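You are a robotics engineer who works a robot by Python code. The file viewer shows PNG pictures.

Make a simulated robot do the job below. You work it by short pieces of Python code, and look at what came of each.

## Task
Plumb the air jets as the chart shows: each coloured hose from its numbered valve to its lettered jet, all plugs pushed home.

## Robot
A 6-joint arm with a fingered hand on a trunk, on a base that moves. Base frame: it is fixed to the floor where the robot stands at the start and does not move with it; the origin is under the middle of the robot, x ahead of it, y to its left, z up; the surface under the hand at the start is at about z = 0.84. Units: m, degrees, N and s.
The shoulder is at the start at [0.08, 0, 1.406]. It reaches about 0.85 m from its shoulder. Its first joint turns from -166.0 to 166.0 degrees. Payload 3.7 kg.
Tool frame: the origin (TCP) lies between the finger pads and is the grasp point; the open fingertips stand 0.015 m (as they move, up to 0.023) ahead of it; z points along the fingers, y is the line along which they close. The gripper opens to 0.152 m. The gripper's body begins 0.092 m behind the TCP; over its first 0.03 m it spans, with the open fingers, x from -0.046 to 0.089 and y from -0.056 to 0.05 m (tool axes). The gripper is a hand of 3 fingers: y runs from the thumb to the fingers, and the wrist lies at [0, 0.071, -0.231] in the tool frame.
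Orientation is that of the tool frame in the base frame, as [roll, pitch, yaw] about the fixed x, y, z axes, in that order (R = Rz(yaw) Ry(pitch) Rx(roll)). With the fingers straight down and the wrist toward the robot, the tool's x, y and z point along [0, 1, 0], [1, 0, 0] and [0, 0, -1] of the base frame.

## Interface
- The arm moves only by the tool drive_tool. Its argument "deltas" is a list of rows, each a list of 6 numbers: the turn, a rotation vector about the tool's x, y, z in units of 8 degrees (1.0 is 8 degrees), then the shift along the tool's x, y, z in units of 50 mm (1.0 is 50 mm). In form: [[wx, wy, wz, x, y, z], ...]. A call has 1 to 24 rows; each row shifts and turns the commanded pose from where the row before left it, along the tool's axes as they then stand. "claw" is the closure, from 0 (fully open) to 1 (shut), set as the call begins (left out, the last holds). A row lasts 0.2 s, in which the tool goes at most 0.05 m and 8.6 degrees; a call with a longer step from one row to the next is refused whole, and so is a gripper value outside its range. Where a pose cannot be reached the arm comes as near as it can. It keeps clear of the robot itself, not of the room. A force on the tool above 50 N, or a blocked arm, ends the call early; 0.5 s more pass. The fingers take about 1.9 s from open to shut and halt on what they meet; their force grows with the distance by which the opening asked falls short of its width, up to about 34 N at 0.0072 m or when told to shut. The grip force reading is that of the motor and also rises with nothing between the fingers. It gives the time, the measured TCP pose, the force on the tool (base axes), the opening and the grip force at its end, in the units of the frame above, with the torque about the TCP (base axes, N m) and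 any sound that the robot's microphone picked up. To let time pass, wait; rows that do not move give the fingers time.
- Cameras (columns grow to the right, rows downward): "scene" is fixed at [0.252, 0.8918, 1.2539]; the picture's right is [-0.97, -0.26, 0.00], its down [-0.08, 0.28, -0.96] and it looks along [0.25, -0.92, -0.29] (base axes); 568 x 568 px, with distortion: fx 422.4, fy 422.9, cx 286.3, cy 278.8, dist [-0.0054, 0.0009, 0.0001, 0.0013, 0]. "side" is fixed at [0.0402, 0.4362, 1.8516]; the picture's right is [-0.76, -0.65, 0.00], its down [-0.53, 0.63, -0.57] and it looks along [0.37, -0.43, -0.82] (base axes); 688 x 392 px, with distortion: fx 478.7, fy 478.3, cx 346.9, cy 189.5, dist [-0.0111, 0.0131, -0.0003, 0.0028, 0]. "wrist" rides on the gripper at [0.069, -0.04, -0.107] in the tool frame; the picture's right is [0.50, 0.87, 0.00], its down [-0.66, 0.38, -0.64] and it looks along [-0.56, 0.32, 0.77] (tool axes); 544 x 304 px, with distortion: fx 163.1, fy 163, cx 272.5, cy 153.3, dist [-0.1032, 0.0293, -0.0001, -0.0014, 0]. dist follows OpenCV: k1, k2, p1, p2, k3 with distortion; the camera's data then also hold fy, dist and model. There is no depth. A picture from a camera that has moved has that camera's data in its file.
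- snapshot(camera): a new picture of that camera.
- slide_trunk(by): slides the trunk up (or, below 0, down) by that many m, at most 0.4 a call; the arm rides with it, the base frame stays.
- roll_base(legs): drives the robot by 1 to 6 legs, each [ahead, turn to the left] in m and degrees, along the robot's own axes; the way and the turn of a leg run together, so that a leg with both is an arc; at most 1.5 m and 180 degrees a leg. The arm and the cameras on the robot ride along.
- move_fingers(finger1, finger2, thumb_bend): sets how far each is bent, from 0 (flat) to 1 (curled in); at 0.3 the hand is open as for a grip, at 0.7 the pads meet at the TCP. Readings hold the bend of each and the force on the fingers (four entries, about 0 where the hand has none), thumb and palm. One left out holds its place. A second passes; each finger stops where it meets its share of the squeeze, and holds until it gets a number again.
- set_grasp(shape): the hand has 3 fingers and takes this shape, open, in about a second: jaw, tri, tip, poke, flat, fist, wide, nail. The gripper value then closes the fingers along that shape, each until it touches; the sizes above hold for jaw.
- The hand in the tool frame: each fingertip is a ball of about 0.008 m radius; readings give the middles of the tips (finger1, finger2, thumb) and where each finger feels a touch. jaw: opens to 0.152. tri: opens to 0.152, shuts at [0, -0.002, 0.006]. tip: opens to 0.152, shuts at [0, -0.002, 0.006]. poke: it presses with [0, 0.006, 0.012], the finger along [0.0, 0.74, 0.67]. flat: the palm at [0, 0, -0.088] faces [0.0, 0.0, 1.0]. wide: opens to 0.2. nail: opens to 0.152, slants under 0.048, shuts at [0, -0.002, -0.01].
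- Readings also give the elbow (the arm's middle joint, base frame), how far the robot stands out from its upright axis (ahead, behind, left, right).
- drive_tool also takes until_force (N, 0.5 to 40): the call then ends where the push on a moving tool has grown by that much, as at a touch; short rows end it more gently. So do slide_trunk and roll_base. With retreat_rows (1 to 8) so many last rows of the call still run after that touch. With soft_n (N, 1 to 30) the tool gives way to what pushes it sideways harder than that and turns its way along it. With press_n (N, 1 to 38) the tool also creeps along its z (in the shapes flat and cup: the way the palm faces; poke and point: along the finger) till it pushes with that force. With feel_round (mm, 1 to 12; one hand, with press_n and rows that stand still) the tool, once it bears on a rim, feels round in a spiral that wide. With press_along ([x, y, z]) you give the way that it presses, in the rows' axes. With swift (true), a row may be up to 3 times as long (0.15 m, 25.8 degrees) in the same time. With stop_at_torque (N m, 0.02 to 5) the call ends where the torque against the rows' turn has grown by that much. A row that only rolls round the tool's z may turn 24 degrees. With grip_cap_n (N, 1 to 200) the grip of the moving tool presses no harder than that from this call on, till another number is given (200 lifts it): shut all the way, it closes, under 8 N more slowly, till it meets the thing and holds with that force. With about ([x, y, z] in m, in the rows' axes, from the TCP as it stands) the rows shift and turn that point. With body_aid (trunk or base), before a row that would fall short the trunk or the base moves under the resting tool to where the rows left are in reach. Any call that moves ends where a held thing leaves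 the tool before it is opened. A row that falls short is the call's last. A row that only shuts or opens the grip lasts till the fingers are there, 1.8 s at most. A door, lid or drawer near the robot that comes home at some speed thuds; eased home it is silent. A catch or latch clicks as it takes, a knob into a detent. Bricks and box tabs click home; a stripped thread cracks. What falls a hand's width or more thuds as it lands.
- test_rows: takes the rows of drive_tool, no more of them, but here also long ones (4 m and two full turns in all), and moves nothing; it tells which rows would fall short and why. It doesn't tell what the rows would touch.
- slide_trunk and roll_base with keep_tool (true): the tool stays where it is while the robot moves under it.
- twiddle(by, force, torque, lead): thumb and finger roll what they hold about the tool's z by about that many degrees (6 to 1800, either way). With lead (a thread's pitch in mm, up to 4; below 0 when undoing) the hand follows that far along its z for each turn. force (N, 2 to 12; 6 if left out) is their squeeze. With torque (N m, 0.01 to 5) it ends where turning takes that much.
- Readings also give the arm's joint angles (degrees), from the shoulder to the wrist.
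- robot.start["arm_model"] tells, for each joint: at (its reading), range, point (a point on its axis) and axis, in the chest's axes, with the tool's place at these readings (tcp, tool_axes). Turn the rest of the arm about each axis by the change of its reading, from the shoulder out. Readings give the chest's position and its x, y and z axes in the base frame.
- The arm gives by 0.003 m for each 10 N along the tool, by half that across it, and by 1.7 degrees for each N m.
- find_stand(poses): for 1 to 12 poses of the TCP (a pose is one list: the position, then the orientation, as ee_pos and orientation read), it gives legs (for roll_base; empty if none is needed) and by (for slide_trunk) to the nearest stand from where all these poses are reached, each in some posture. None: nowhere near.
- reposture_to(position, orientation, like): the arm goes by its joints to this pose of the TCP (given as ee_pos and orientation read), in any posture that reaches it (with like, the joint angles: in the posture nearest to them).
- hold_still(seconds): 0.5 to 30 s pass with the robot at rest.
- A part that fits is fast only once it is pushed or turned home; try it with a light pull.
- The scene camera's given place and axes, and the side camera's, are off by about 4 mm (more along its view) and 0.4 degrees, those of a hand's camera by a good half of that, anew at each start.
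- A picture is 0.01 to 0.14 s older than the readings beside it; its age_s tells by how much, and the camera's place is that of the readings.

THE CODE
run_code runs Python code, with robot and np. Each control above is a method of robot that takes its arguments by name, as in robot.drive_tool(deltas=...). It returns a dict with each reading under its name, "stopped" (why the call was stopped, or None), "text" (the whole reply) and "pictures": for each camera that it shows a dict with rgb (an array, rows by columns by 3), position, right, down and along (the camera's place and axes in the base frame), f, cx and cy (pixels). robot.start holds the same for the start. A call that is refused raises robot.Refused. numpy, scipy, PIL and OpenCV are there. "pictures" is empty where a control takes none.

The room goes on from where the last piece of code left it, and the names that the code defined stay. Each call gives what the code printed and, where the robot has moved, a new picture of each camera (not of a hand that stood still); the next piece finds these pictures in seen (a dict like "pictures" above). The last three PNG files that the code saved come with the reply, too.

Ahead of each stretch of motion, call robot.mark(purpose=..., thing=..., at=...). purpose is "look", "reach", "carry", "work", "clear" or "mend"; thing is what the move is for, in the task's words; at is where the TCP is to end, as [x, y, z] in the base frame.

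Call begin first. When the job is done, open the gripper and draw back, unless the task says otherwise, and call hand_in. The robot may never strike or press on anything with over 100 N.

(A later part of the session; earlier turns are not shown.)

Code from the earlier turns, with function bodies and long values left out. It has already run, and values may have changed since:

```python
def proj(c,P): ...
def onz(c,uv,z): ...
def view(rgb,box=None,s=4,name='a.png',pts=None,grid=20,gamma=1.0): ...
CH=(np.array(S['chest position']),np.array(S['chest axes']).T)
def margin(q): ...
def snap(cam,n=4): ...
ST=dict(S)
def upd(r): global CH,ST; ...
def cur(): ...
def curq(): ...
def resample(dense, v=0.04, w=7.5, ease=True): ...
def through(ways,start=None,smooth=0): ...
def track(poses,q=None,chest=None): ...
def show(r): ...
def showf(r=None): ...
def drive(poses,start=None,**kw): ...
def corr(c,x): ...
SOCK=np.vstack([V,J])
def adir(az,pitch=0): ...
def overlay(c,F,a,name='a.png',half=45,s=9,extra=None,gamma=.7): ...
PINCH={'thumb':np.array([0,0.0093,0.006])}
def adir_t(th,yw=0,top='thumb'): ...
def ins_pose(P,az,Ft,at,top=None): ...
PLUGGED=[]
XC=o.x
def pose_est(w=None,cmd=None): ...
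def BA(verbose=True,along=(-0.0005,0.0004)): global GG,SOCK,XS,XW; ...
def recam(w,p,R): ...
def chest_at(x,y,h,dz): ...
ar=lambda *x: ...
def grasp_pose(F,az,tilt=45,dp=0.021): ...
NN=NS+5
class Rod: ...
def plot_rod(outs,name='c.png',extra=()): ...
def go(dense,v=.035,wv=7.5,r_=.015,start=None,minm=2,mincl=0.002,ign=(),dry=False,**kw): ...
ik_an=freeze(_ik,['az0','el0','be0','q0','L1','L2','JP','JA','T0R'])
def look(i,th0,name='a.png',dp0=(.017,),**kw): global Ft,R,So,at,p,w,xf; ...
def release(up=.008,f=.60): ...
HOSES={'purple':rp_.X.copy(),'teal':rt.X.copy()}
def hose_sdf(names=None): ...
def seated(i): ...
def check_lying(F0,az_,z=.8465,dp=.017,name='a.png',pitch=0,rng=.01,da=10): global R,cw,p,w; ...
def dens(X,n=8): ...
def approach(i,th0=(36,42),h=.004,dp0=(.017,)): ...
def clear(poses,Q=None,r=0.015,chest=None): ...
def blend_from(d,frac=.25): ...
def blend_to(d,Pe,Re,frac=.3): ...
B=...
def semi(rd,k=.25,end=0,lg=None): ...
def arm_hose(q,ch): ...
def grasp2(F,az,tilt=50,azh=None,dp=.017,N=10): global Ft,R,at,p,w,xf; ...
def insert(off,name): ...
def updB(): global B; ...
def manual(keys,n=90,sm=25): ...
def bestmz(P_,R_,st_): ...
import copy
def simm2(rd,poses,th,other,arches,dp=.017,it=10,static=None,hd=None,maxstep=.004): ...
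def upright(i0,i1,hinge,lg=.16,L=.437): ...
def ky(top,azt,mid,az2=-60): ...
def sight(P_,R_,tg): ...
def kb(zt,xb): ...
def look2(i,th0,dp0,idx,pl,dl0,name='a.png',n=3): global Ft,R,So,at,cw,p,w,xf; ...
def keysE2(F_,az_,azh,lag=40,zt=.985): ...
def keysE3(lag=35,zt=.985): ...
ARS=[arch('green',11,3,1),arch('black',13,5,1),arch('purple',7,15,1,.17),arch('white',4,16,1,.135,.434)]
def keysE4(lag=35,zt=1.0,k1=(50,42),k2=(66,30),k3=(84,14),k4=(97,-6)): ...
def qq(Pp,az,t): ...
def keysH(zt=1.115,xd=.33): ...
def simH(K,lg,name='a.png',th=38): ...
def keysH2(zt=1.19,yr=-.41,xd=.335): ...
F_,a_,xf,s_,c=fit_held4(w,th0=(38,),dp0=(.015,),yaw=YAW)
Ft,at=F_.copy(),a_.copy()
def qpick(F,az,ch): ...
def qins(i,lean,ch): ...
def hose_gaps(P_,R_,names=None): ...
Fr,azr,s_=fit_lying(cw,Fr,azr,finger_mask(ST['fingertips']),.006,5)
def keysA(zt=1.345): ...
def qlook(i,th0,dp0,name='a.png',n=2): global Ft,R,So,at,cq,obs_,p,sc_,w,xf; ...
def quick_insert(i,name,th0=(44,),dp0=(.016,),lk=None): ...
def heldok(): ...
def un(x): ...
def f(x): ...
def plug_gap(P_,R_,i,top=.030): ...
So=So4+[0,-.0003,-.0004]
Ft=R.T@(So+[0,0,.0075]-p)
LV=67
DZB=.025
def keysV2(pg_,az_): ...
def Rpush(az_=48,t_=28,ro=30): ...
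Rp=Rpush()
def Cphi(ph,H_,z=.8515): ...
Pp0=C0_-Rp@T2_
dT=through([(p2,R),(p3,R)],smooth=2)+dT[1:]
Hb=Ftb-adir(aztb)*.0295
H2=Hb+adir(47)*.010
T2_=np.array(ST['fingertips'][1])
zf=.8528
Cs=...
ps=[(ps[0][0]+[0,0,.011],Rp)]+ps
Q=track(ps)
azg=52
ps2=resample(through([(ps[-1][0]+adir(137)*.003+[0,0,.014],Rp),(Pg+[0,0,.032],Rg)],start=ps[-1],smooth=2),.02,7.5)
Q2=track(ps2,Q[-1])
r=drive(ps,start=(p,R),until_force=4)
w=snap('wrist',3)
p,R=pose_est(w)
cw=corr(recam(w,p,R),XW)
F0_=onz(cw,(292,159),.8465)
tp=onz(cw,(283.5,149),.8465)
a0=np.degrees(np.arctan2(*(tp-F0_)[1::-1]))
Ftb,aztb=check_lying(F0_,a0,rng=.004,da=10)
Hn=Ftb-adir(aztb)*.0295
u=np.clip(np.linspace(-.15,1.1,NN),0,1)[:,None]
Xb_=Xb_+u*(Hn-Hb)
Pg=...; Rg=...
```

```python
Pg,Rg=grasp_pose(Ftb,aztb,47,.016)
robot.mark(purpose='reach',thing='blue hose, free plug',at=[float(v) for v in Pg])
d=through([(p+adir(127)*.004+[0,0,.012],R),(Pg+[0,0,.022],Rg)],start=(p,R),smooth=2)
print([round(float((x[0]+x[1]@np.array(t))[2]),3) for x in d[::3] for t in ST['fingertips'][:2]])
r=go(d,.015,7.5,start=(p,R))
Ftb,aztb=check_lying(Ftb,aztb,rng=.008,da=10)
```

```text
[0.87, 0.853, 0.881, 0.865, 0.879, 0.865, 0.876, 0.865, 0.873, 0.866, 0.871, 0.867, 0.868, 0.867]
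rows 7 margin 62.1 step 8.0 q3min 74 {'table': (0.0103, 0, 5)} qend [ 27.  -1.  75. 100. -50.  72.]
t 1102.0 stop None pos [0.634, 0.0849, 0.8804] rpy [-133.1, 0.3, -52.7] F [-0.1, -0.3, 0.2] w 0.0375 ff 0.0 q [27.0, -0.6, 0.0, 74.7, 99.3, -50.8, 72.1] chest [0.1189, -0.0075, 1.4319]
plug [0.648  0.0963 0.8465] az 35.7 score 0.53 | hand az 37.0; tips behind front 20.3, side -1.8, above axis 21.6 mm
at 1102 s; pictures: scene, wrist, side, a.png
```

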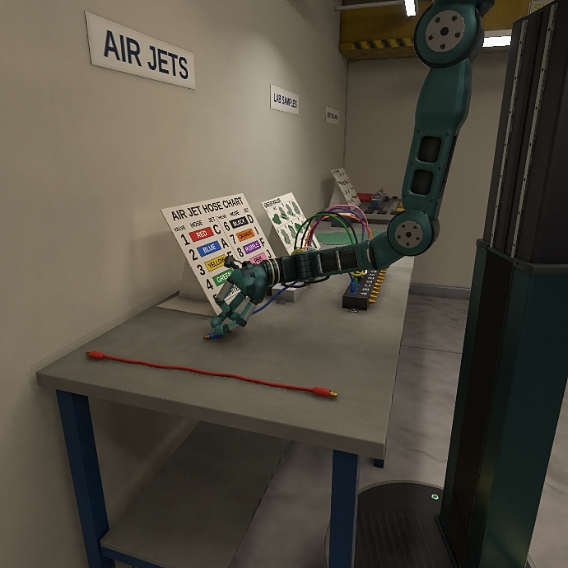

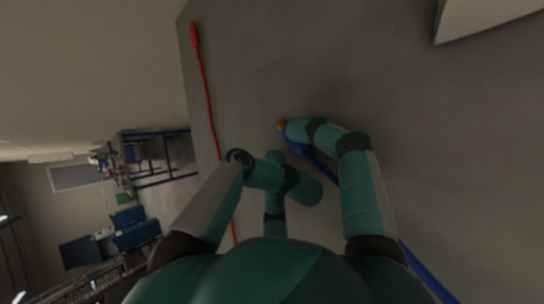

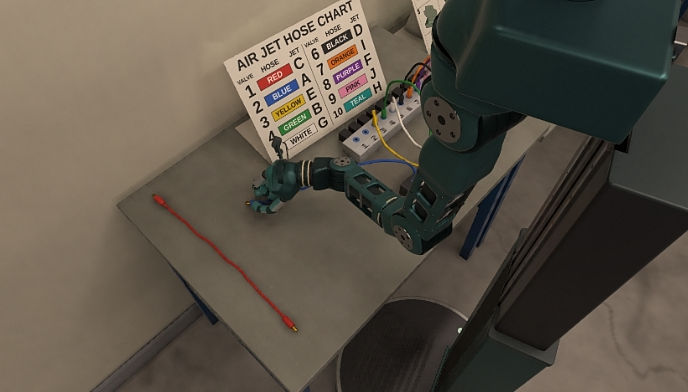

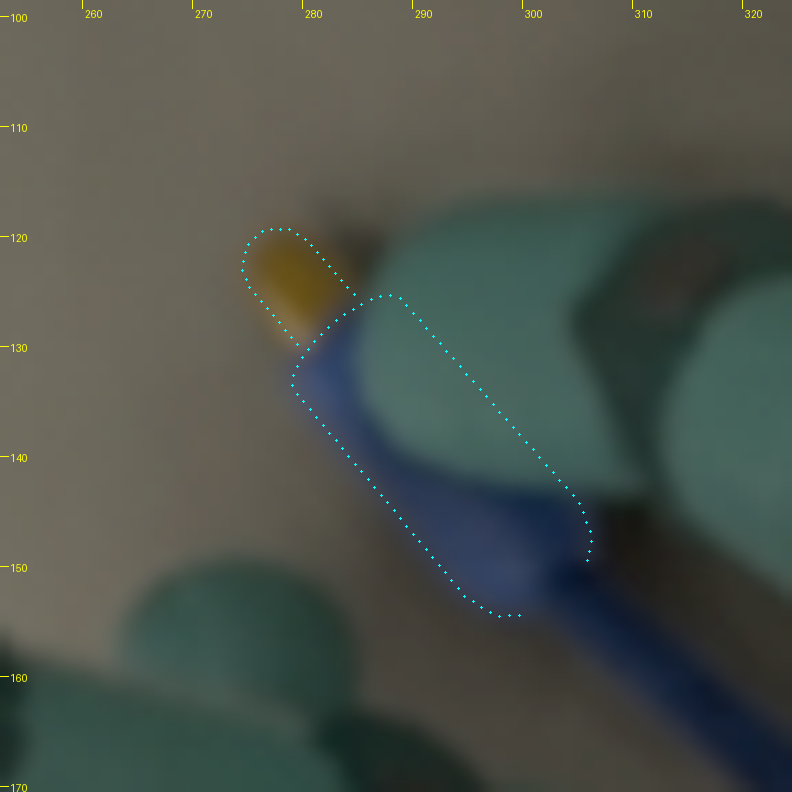

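```python
r=grasp2(Ftb,aztb,48,dp=.0165,N=9)
if r is not None:
    Fg_,ag_=Ft.copy(),at.copy(); endV2=ins_pose(SOCK[1]+[0,0,.028],LV,Fg_,adir_t(xf[0])); pV=endV2[0]+endV2[1]@PINCH['thumb']; p,R=cur(); pg_=p+R@PINCH['thumb']; tv=-xf[0]
    K=[(pg_,aztb,48),(pg_+[0,-.003,.03],aztb+2,46),(pg_+[-.012,-.025,.07],aztb+6,36),(ar(.605,-.03,.95),52,10),(ar(.59,-.12,.962),LV-3,-20),(ar(.576,-.2,.962),LV,-37),(pV+[.003,.012,.026],LV,tv),(pV,LV,tv)]
    dV=blend_to(blend_from(manual(K,n=60,sm=6),.15),*endV2,.15); Q=track(dV); print(np.round([margin(x) for x in Q[::4]]),clear(dV[3:],Q[3:],.014))
    rd=Rod(HOSES['blue'][::-1].copy(),.145,.15,.9,.437); semi(rd,.0001,0)
    ry=Rod(HOSES['yellow'].copy(),.135,.15,.9,.437); semi(ry,.0001,1)
    fin=[(dV[-1][0]-[0,0,.028*k/4],dV[-1][1]) for k in range(1,5)]
    o=simm2(rd,[dV[0]]*2+dV+fin+[fin[-1]]*4,xf[0],seated(10),[copy.deepcopy(ARS[0])],dp=.016,static=dens(HOSES['yellow'],4))
    for x in o[2::6]+[o[-1]]: print('  ',np.round(x[0],3),'mid',np.round(x[2][12],3),'n4',np.round((x[2][4]-x[0])@x[1]*1000).astype(int))
    plot_rod(o[2::8]+[o[-1]],'c.png',extra=[HOSES['yellow'],HOSES['green'],o[-1][2]])
```

```text
rows 2 margin 57.8 step 5.5 q3min 68 {'table': (0.002, 1, 0)} qend [ 26.  -0.  69. 106. -50.  64.]
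t 1103.2 stop None pos [0.6352, 0.086, 0.8605] rpy [-132.0, -0.1, -54.6] F [-0.2, 0.1, 0.2] w 0.0377 ff 0.1 q [25.8, 0.2, 0.0, 68.2, 106.6, -49.6, 63.1] chest [0.1189, -0.0076, 1.4319]
t 1104.3 stop None pos [0.6359, 0.0852, 0.8598] rpy [-131.8, -0.1, -54.4] F [-1.2, -0.9, 9.6] w 0.0381 ff 4.9 q [25.9, 0.6, 0.0, 67.1, 107.4, -50.0, 62.0] chest [0.117, -0.0087, 1.433]
bend [0.65, 0.65, 1.0] forces [4.0, 6.3, 0.1, 0.0, 0.1, 0.0] tips [[0.0149, 0.0086, 0.0064], [-0.0156, 0.0088, 0.0063], [0.0007, 0.0302, -0.04]] {'touch': [[0.0154, 0.0133, 0.0139], [-0.0167, 0.0146, 0.0114], None]}
plug [0.6485 0.0954 0.8465] az 37.2 score 0.51 | hand az 35.7; tips behind front 17.3, side -0.8, above axis 2.9 mm
bend [0.68, 0.67, 1.0] forces [13.2, 16.9, 0.0, 0.0, 0.0, 0.0] tips [[0.012, 0.0066, 0.0052], [-0.0113, 0.0077, 0.005], [0.0001, 0.0294, -0.0406]] {'touch': [[0.0074, 0.0084, 0.0055], [-0.0084, 0.0087, 0.007], None]}
[41.7 15.6 -0.4 -0.7 -0.1] 0.49
[56. 65. 59. 52. 43. 33. 25. 17. 11.  7.  5.  5.  7.  9. 14.] {'table': (0.0211, 0, 4), 'valve': (0.0331, 56, 0), 'chart': (0.0357, 56, 13), 'plugs': (0.0197, 56, 0)}
   [0.636 0.088 0.858] mid [ 0.49  -0.075  0.921] n4 [ 11  36 -40]
   [0.633 0.079 0.9  ] mid [ 0.485 -0.083  0.961] n4 [  8  40 -38]
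   [0.624 0.054 0.931] mid [ 0.482 -0.108  1.006] n4 [  7  40 -38]
   [0.617 0.016 0.945] mid [ 0.485 -0.144  1.035] n4 [  8  40 -38]
   [ 0.609 -0.023  0.957] mid [ 0.504 -0.205  1.03 ] n4 [ 20  47 -25]
   [ 0.603 -0.064  0.962] mid [ 0.502 -0.246  1.026] n4 [ 21  53 -12]
   [ 0.595 -0.105  0.966] mid [ 0.489 -0.28   1.023] n4 [18 56  2]
   [ 0.588 -0.148  0.965] mid [ 0.469 -0.309  1.019] n4 [14 55 11]
   [ 0.58  -0.19   0.962] mid [ 0.449 -0.334  1.013] n4 [10 52 20]
   [ 0.569 -0.229  0.946] mid [ 0.429 -0.353  1.   ] n4 [ 7 49 25]
   [ 0.564 -0.249  0.911] mid [ 0.429 -0.312  1.051] n4 [ 1 60 -7]
   [ 0.564 -0.249  0.89 ] mid [ 0.449 -0.294  1.053] n4 [  4  57 -17]
   [ 0.564 -0.249  0.89 ] mid [ 0.449 -0.293  1.054] n4 [  4  57 -17]
at 1106 s; pictures: scene, wrist, side, b.png, a.png, c.png
```

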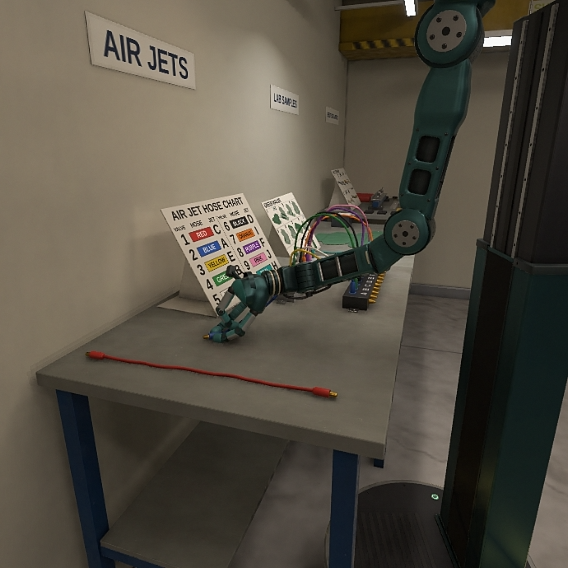

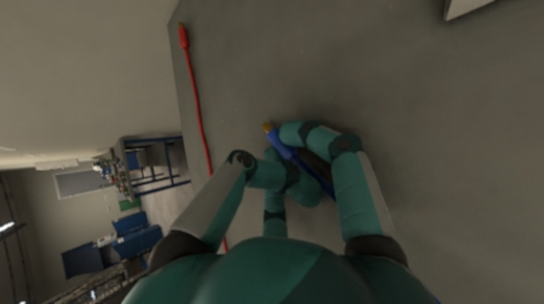

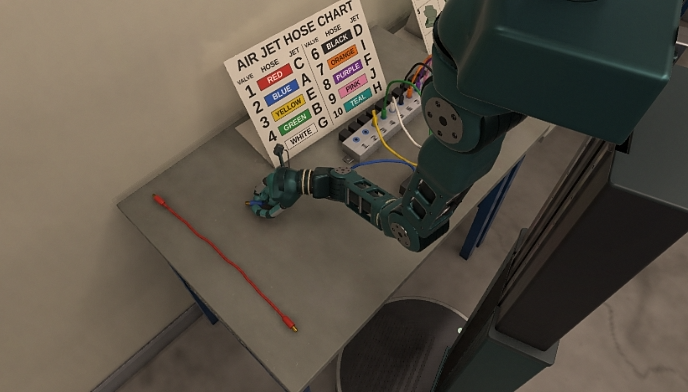

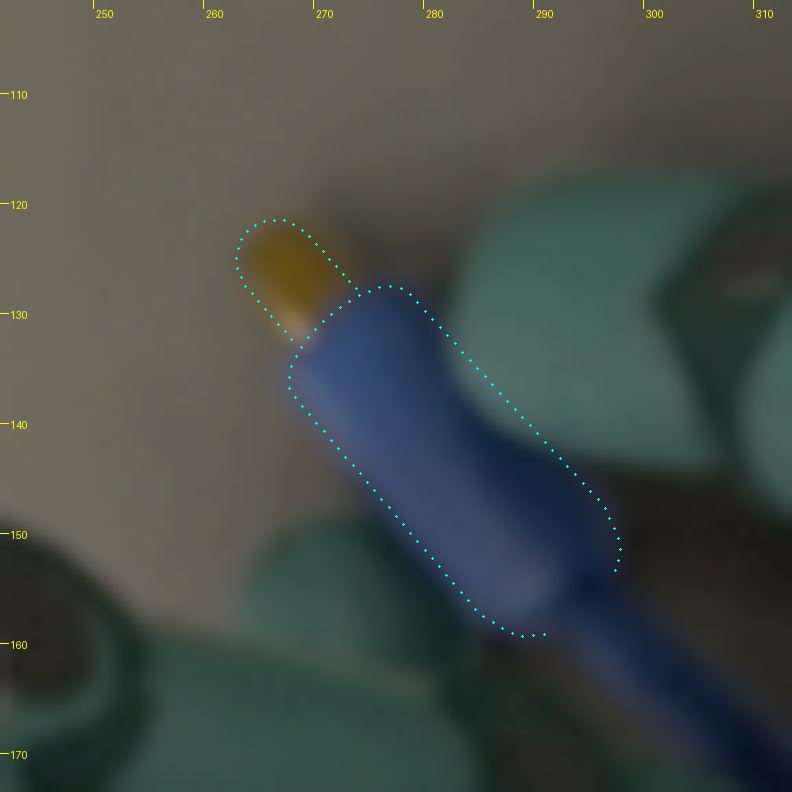

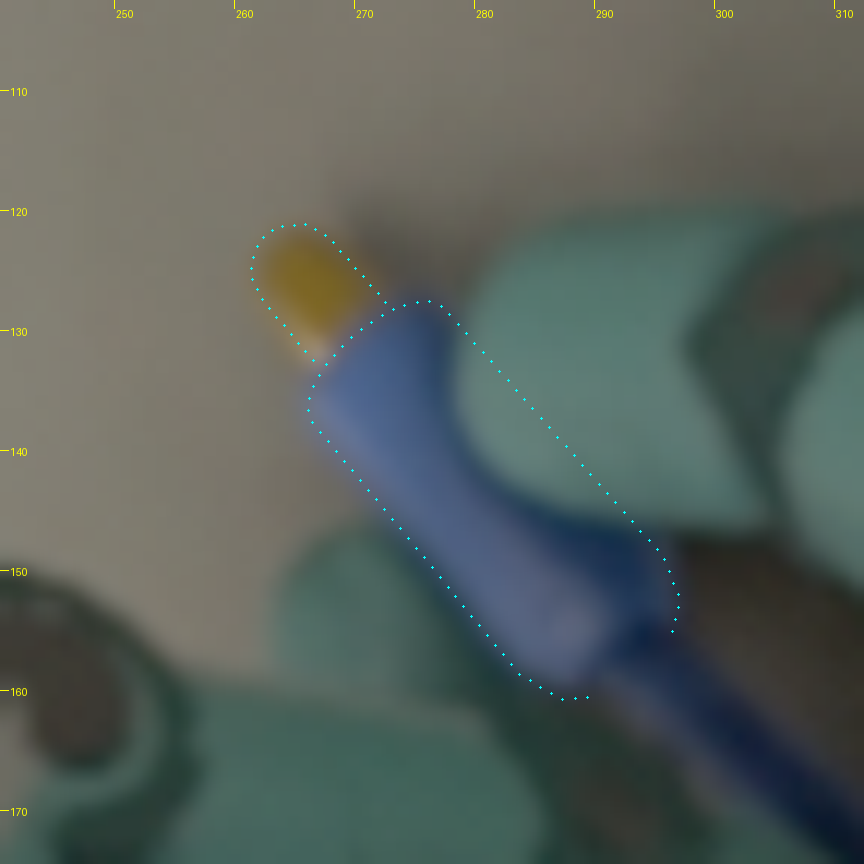

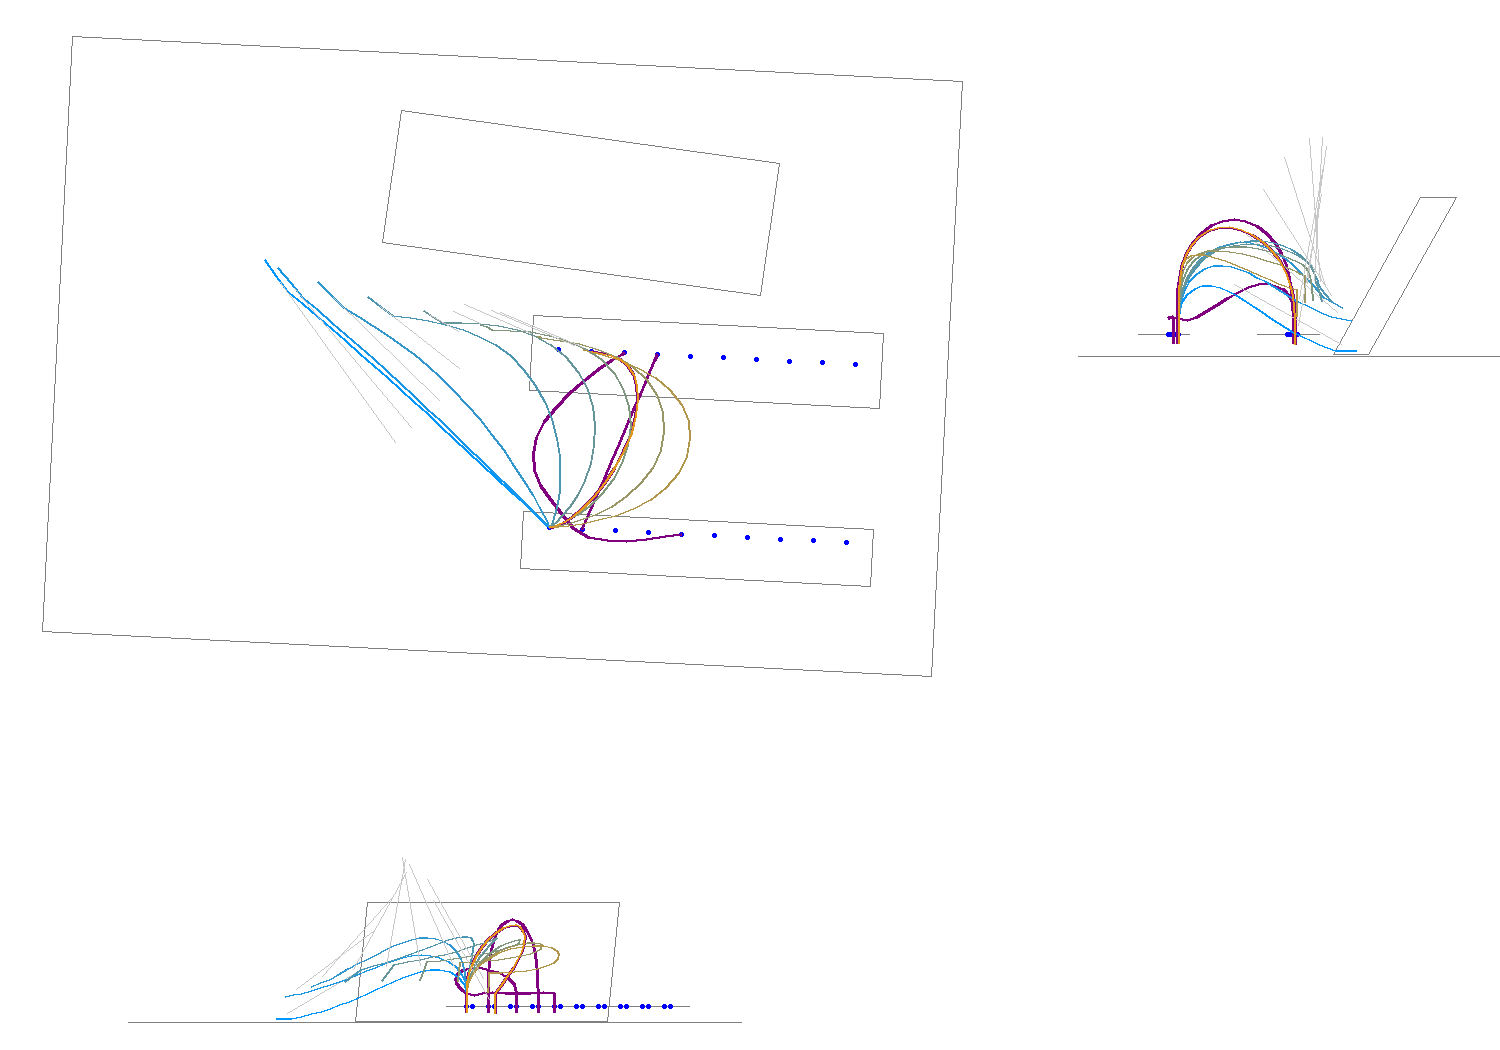

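```python
robot.mark(purpose='carry',thing='blue hose plug to valve 2',at=[float(v) for v in endV2[0]])
r=go(dV,v=.028,wv=6.5,ign=('table',)); showf()
o_,ax,cw_=qlook(1,(42,),(.0156,),n=4); overlay(cq,Ft,at,'a.png',half=36,s=11,gamma=.55,extra=proj(cw_,So))
a=snap('scene',4); b=snap('side',4); cs=corr(b,XS); cc=corr(a,XC); view(a['rgb'],(230,170,400,320),s=7,name='b.png',gamma=.7); view(w['rgb'],(150,30,450,230),s=4,name='c.png',gamma=.6)
```

```text
rows 19 margin 5.3 step 15.7 q3min 71 {'table': (0.0127, 0, 4), 'valve': (0.0334, 18, 0), 'chart': (0.0357, 18, 13), 'plugs': (0.0195, 18, 0)} qend [ 37.  25.  72.  -2. -97.  90.]
t 1109.7 stop None pos [0.5649, -0.2498, 0.9134] rpy [138.3, 0.1, -22.8] F [-0.7, -0.3, 0.6] w 0.0376 ff 9.7 q [36.9, 25.4, 0.0, 71.0, -1.8, -96.5, 90.1] chest [0.1199, -0.0076, 1.4321]
bend [0.68, 0.67, 1.0] forces [9.7, 9.7, 0.0, 0.0, 0.0, 0.0] tips [[0.012, 0.0066, 0.0052], [-0.0129, 0.0072, 0.0042], [0.0001, 0.0294, -0.0406]] {'touch': [[0.007, 0.0075, 0.0052], [-0.0068, 0.0068, 0.0053], None]}
t 1109.7 fit [38.2 17.  -1.6 -3.6 -0. ] 0.55 rings [ 0.4  1.4 -0.7] [('1', 0.86), ('2', 0.84)] | tip-socket mm [-1.8 -4.5  9.2] axis deg [-4.7 -1.7]
at 1110 s; pictures: scene, wrist, side, a.png, b.png, c.png
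```

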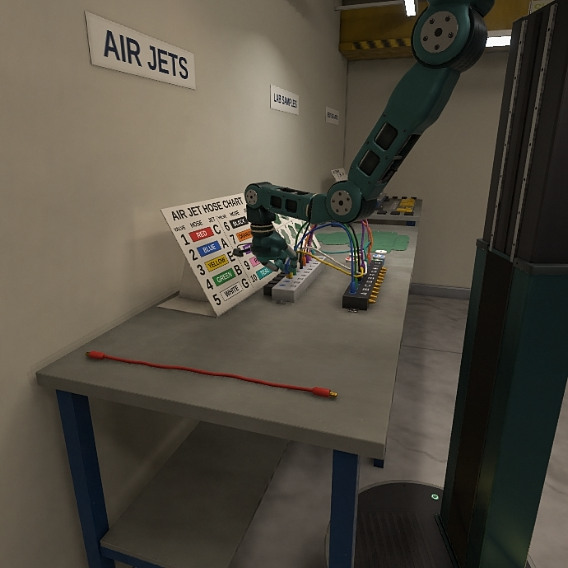

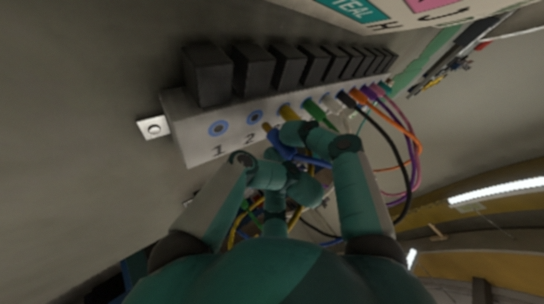

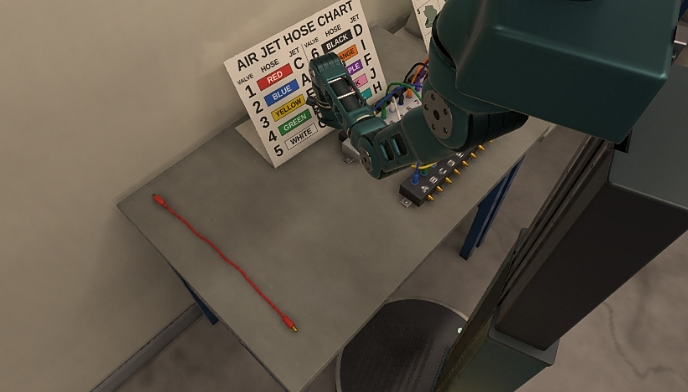

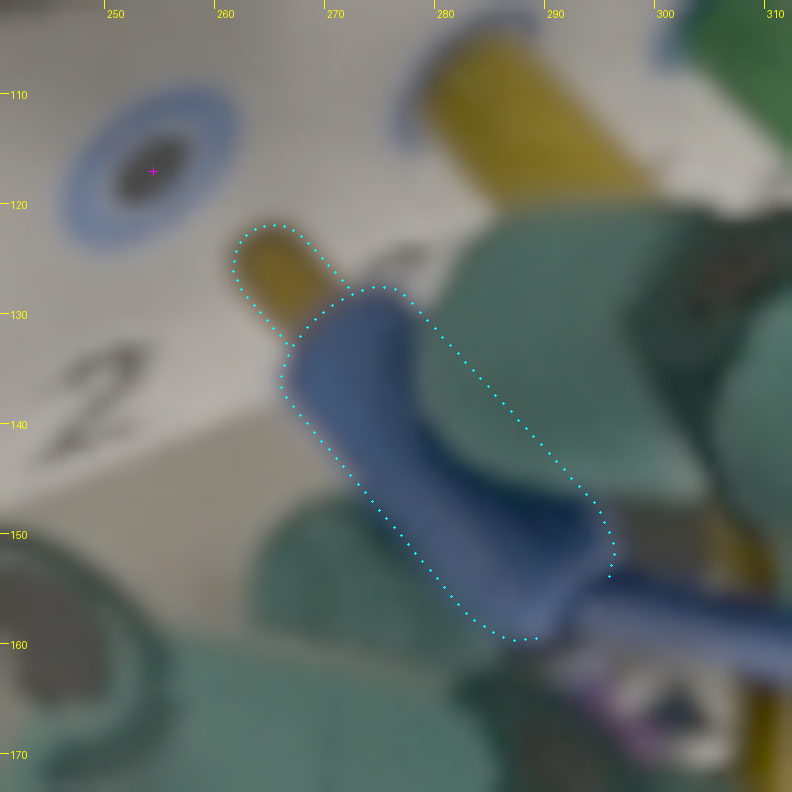

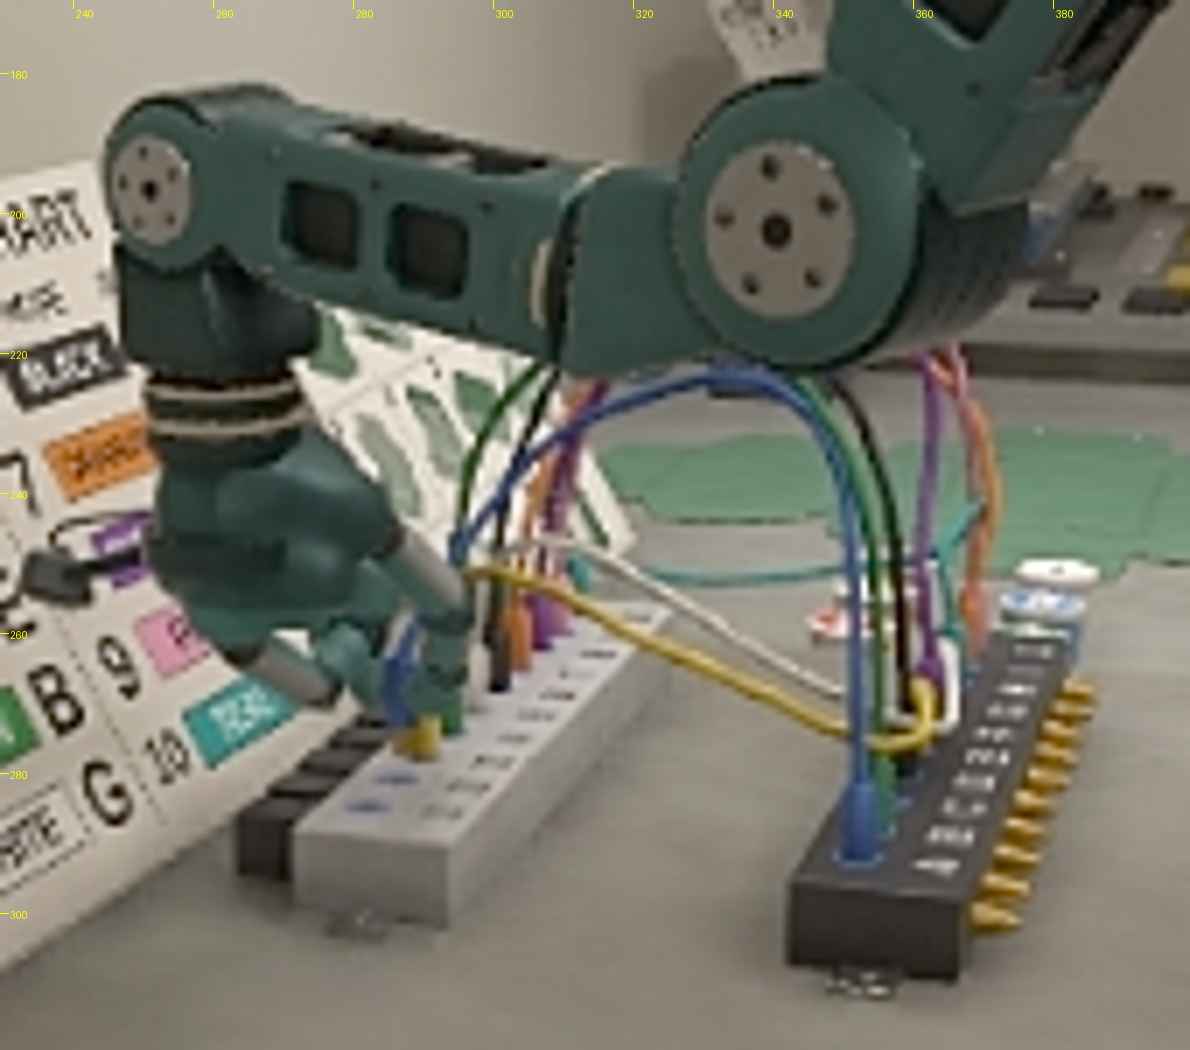

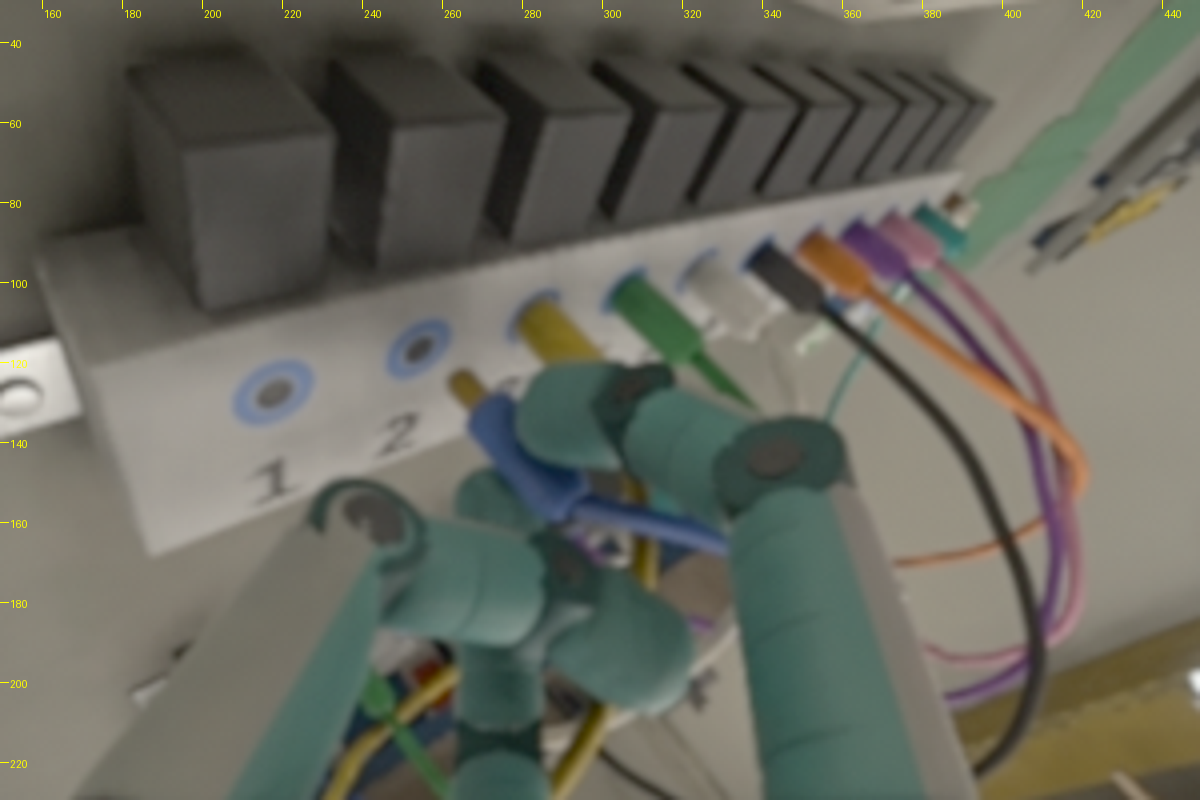

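```python
YAW=-1.
look(1,(42,),dp0=(.0156,))
approach(1,(42,),dp0=(.0158,))
```

```text
fit [40.  16.3 -1.2 -1.5 -0.1] 0.54 rings [ 0.3  1.5 -0.7] [('1', 0.86), ('2', 0.84)] | tip-socket mm [-0.1 -3.8  9.7] axis deg [-2.1 -0.9]
t 1111.2 stop None pos [0.5636, -0.248, 0.9093] rpy [139.7, -1.4, -22.8] F [-0.3, -0.4, -0.8] w 0.0376 ff 9.8 q [37.4, 23.9, 0.0, 73.1, -0.3, -95.5, 89.7] chest [0.1198, -0.0075, 1.4321]
bend [0.68, 0.67, 1.0] forces [9.8, 9.6, 0.0, 0.0, 0.0, 0.0] tips [[0.012, 0.0066, 0.0052], [-0.0129, 0.0072, 0.0042], [0.0002, 0.0289, -0.041]] {'touch': [[0.0056, 0.0066, 0.0048], [-0.0067, 0.0072, 0.0053], None]}
fit [40.  16.2 -1.3 -1.6 -0.1] 0.54 rings [ 0.3  1.7 -0.9] [('1', 0.86), ('2', 0.8)] | tip-socket mm [-0.4 -1.6  5.6] axis deg [-0.2 -0.2]
at 1111 s; pictures: scene, wrist, side, a.png, b.png
```

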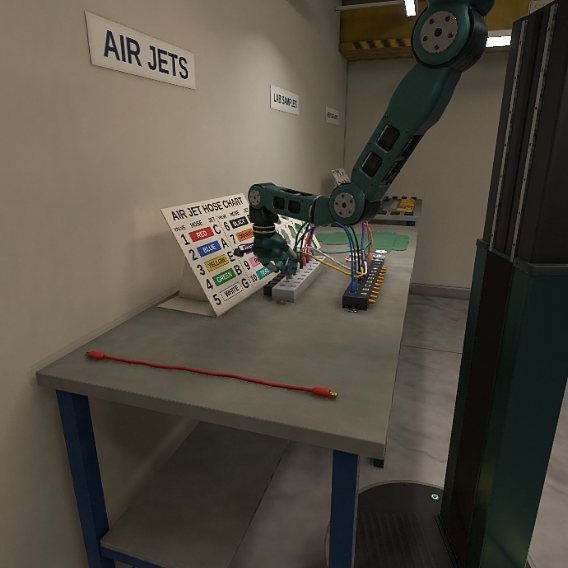

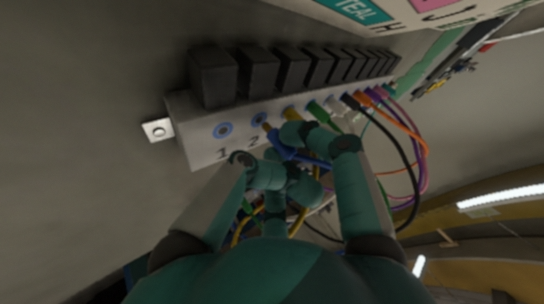

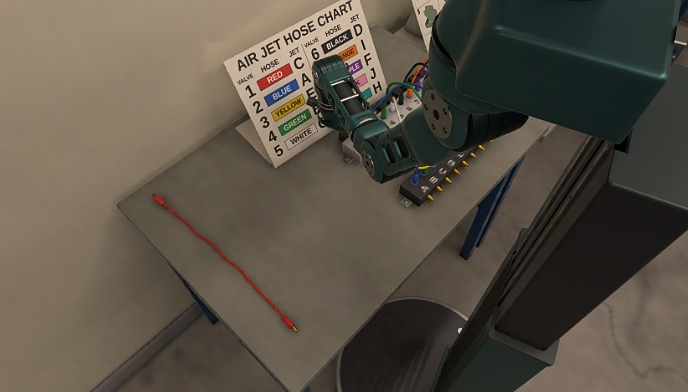

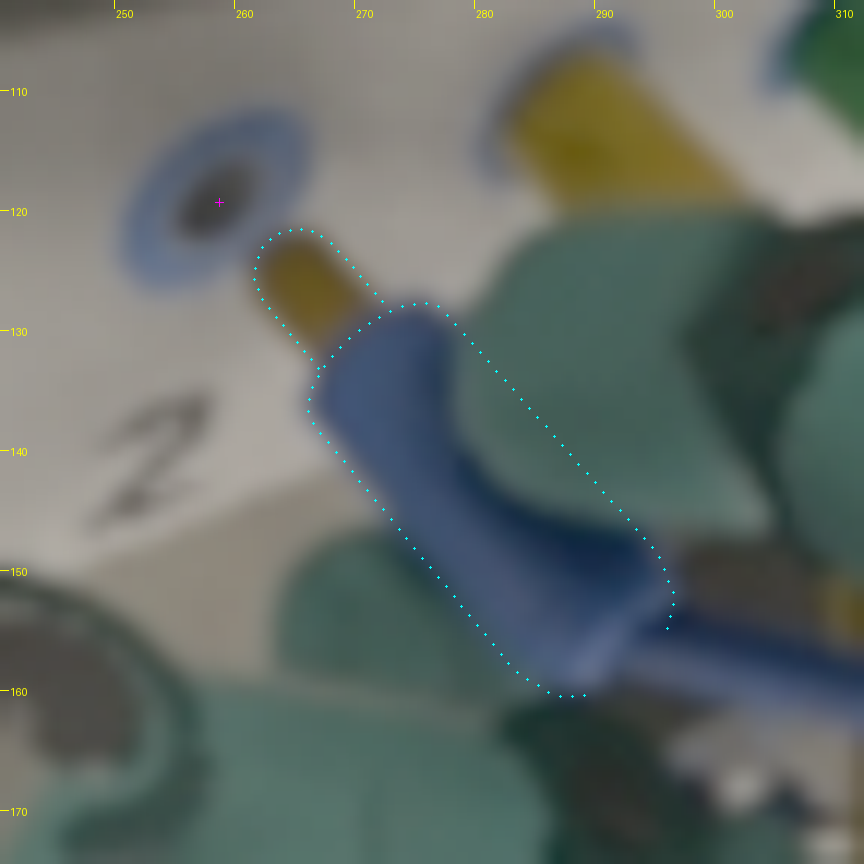

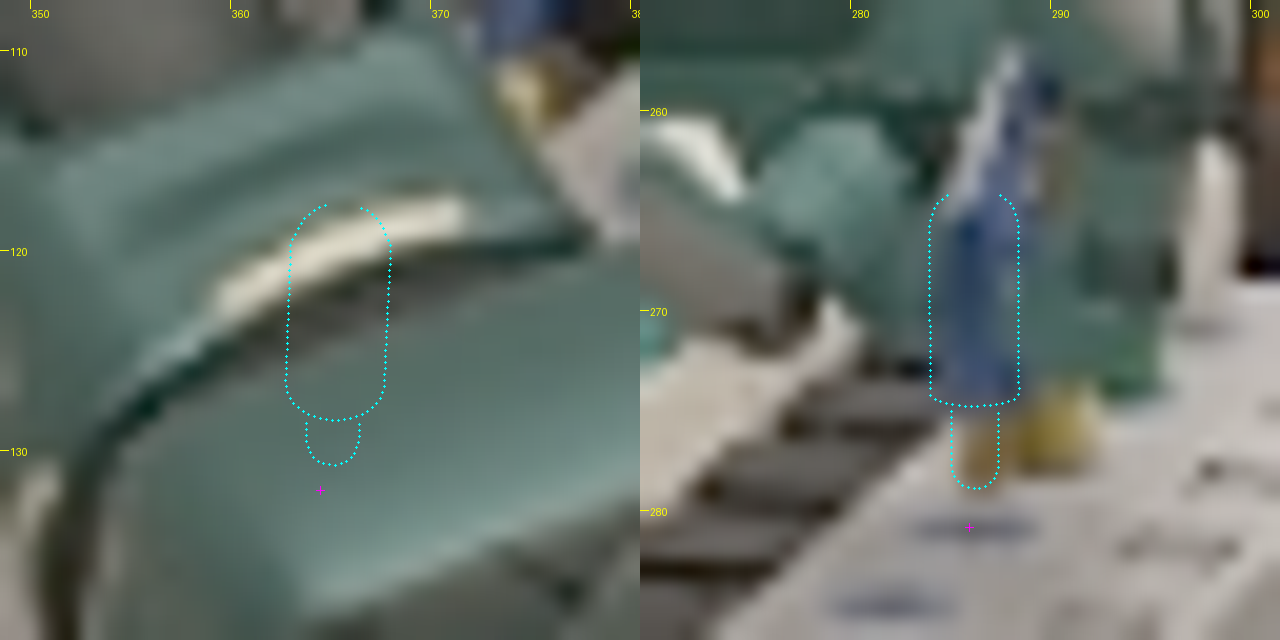

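```python
r=insert((-.0011,-.0018),'blue plug into valve 2'); print(r.get('heard'))
```

```text
t 1113.2 stop stopped in row 7: the force on the tool changed by as much as was asked; the commanded pose now lies on the row's line, as far along as the tool got F [0.9, 0.4, 0.6] T [-0.01, -0.01, 0.01] ff [10.0, 9.9, 0.0] heard None | front gap [ 1.4  1.4 10.8] touch [ 1.5  2.9 26.9] tipsx [ 12.  -12.9]
t 1114.5 stop None F [0.4, 0.7, 6.2] T [-0.02, 0.02, -0.02] ff [10.2, 10.3, 0.0] heard None | front gap [1.5 0.9 7.8] touch [ 1.4  2.2 23.4] tipsx [ 12.  -12.4]
t 1115.4 stop None F [0.5, 0.4, 5.1] T [-0.06, -0.01, 0.02] ff [16.3, 16.3, 0.1] heard None | front gap [0.9 0.9 7.3] touch [ 1.   1.7 23.5] tipsx [ 11.8 -13.2]
t 1117.4 stop None F [-1.6, -0.7, 17.1] T [-0.11, 0.08, -0.03] ff [16.3, 17.9, 0.0] heard snap | front gap [ 1.6  0.7 -1.1] touch [ 1.6  2.7 15.8] tipsx [ 10.7 -12.7]
bend [0.69, 0.67, 1.0] forces [16.3, 17.9, 0.0, 0.0, 0.1, 0.0] tips [[0.0107, 0.0051, 0.0038], [-0.0127, 0.0069, 0.0036], [-0.0003, 0.03, -0.0413]] {'touch': [[0.0061, 0.0067, 0.0042], [-0.0081, 0.0074, 0.0038], None], 'heard': 'snap'}
snap
at 1117 s; pictures: scene, wrist, side, a.png
```

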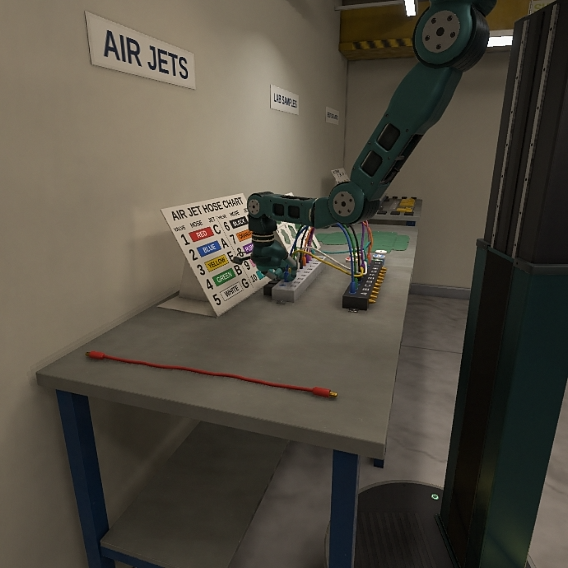

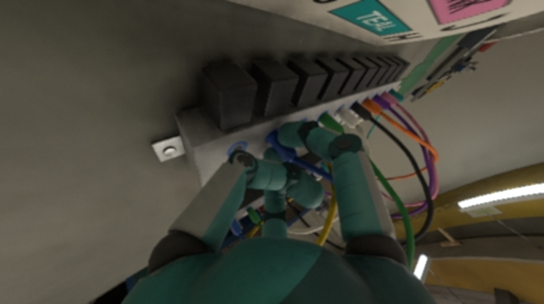

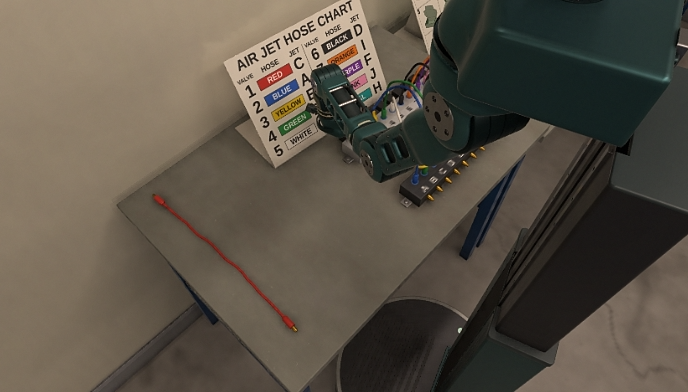

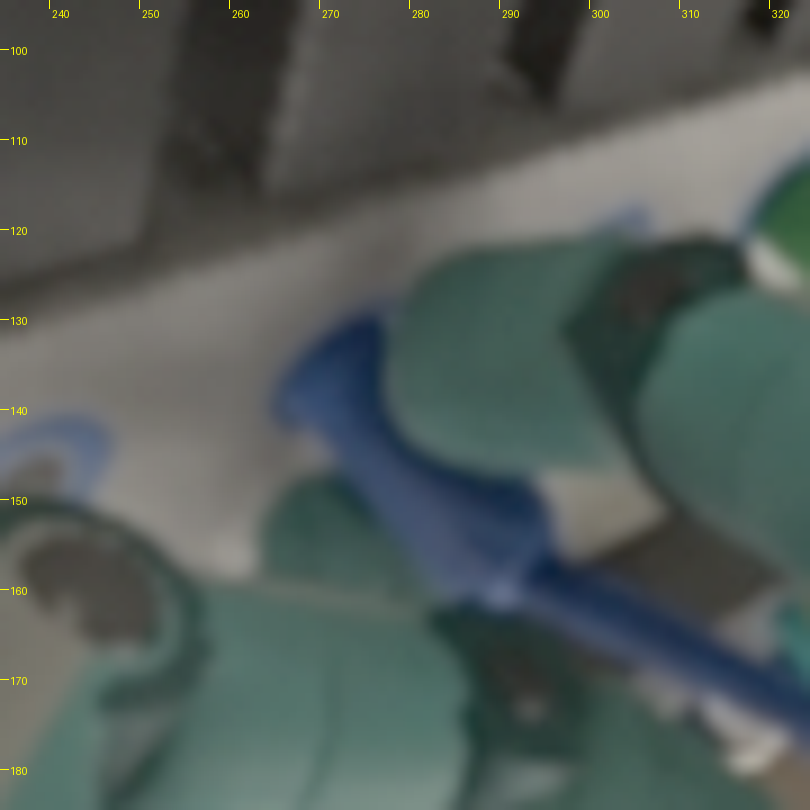

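```python
r=release(.006,.645); PLUGGED.append(1)
HOSES['blue']=upright(10,1,1).X; hzf=hose_sdf()
p,R=cur(); updB()
DZ=np.arange(-.24,.07,.02); print(bestmz(*grasp_pose(Fr,azr,48,.016),B))
DZR=-.10; chP=chest_at(*B,DZR); Pg,Rg=grasp_pose(Fr,2.,48,.016); print([(np.round(q).astype(int).tolist(),round(margin(q))) for q in ik_an(Pg,Rg,chP)])
print(np.round(curq()))
for lean in (270,285,300,315,330,345,0,20,40):
    P_,R_=ins_pose(SOCK[0]+[0,0,.02],lean,Fg_,ag_); P0_=P_-[0,0,.022]
    print(lean,bestmz(P_,R_,B),bestmz(P0_,R_,B),'V2 gap',plug_gap(P0_,R_,1),'V3',plug_gap(P0_,R_,2),{k:v[0] for k,v in clear([(P0_,R_)],np.full((1,6),np.nan),.012).items()},hose_gaps(P0_,R_))
```

```text
t 1118.2 stop None F [0.1, 0.1, 6.0] T [-0.06, 0.04, 0.0] ff [17.5, 17.1, 0.0] heard None | front gap [1.  1.5 0.6] touch [ 1.8  2.9 16.8] tipsx [ 10.7 -12.7]
bend [0.63, 0.63, 1.0] forces [0.0, 0.0, 0.0, 0.1, 0.2, 0.0] tips [[0.0179, 0.0111, 0.0059], [-0.0178, 0.011, 0.0057], [-0.0005, 0.0298, -0.0403]] {}
base [ 0.117 -0.008 14.377]
 33[-0.22,-0.08]
[([-14, 33, 46, 74, 27, 109], 28), ([-14, 33, 46, -106, -27, -71], 44)]
[ 37.  24.  68.  -0. -90.  90.]
270  24[-0.08,+0.04]  23[-0.10,+0.02] V2 gap -12.8 V3 -6.1 {'table': 0.0377, 'valve': 0.0023, 'plugs': -0.0074} {'white': (-5, [0.523, -0.327, 0.962], [41, -24, -116]), 'green': (-26, [0.547, -0.326, 0.98], [0, 0, -125]), 'yellow': (-9, [0.557, -0.293, 0.911], [0, -30, -58]), 'blue': (-10, [0.56, -0.257, 0.904], [0, -10, -29])}
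285  22[-0.10,+0.02]  23[-0.12,-0.00] V2 gap -4.3 V3 7.4 {'table': 0.0377, 'valve': 0.0023, 'plugs': -0.001} {'white': (-6, [0.536, -0.344, 0.945], [72, -42, -110]), 'green': (-5, [0.551, -0.328, 0.958], [41, -24, -116]), 'yellow': (-12, [0.537, -0.263, 0.951], [38, 22, -65]), 'blue': (-1, [0.56, -0.257, 0.904], [0, -10, -29])}
300  13[-0.12,-0.00]  13[-0.14,-0.02] V2 gap 4.5 V3 23.6 {'table': 0.0377, 'valve': 0.0023, 'chart': 0.0504, 'plugs': 0.0083} {'white': (-3, [0.545, -0.355, 0.933], [72, -42, -110]), 'green': (5, [0.553, -0.329, 0.942], [72, -42, -110]), 'yellow': (-10, [0.542, -0.268, 0.948], [39, 22, -57]), 'blue': (1, [0.558, -0.257, 0.953], [38, 22, -65])}
315   1[]   1[] V2 gap 4.8 V3 30.9 {'table': 0.0377, 'valve': 0.0023, 'chart': 0.036, 'plugs': 0.0068} {'yellow': (-3, [0.545, -0.274, 0.944], [40, 23, -50]), 'blue': (-2, [0.559, -0.257, 0.942], [39, 23, -53])}
330 -99[] -99[] V2 gap -1.3 V3 25.9 {'table': 0.0377, 'valve': 0.0023, 'chart': 0.0261, 'plugs': 0.0014} {'yellow': (3, [0.548, -0.277, 0.941], [41, 24, -42]), 'blue': (-6, [0.56, -0.257, 0.923], [38, 22, -28])}
345   6[-0.12,-0.02]   6[-0.14,-0.04] V2 gap -4.4 V3 25.3 {'table': 0.0377, 'valve': 0.0023, 'chart': 0.0191, 'plugs': -0.0023} {'blue': (-10, [0.56, -0.257, 0.918], [34, 20, -22])}
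0  18[-0.12,-0.00]  18[-0.14,-0.02] V2 gap -2.7 V3 28.8 {'table': 0.0377, 'valve': 0.0023, 'chart': 0.0034, 'plugs': -0.0025} {'blue': (-1, [0.56, -0.257, 0.915], [32, 19, -19])}
20  24[-0.08,+0.04]  25[-0.12,+0.02] V2 gap 4.0 V3 36.7 {'table': 0.0377, 'valve': 0.0023, 'chart': -0.0061, 'plugs': 0.0025} {'blue': (7, [0.56, -0.257, 0.902], [24, 14, -6])}
40  28[-0.06,+0.06]  28[-0.08,+0.06] V2 gap 11.4 V3 44.8 {'table': 0.0377, 'valve': 0.0023, 'chart': -0.0015, 'plugs': 0.01} {}
at 1119 s; pictures: scene, wrist, side
```

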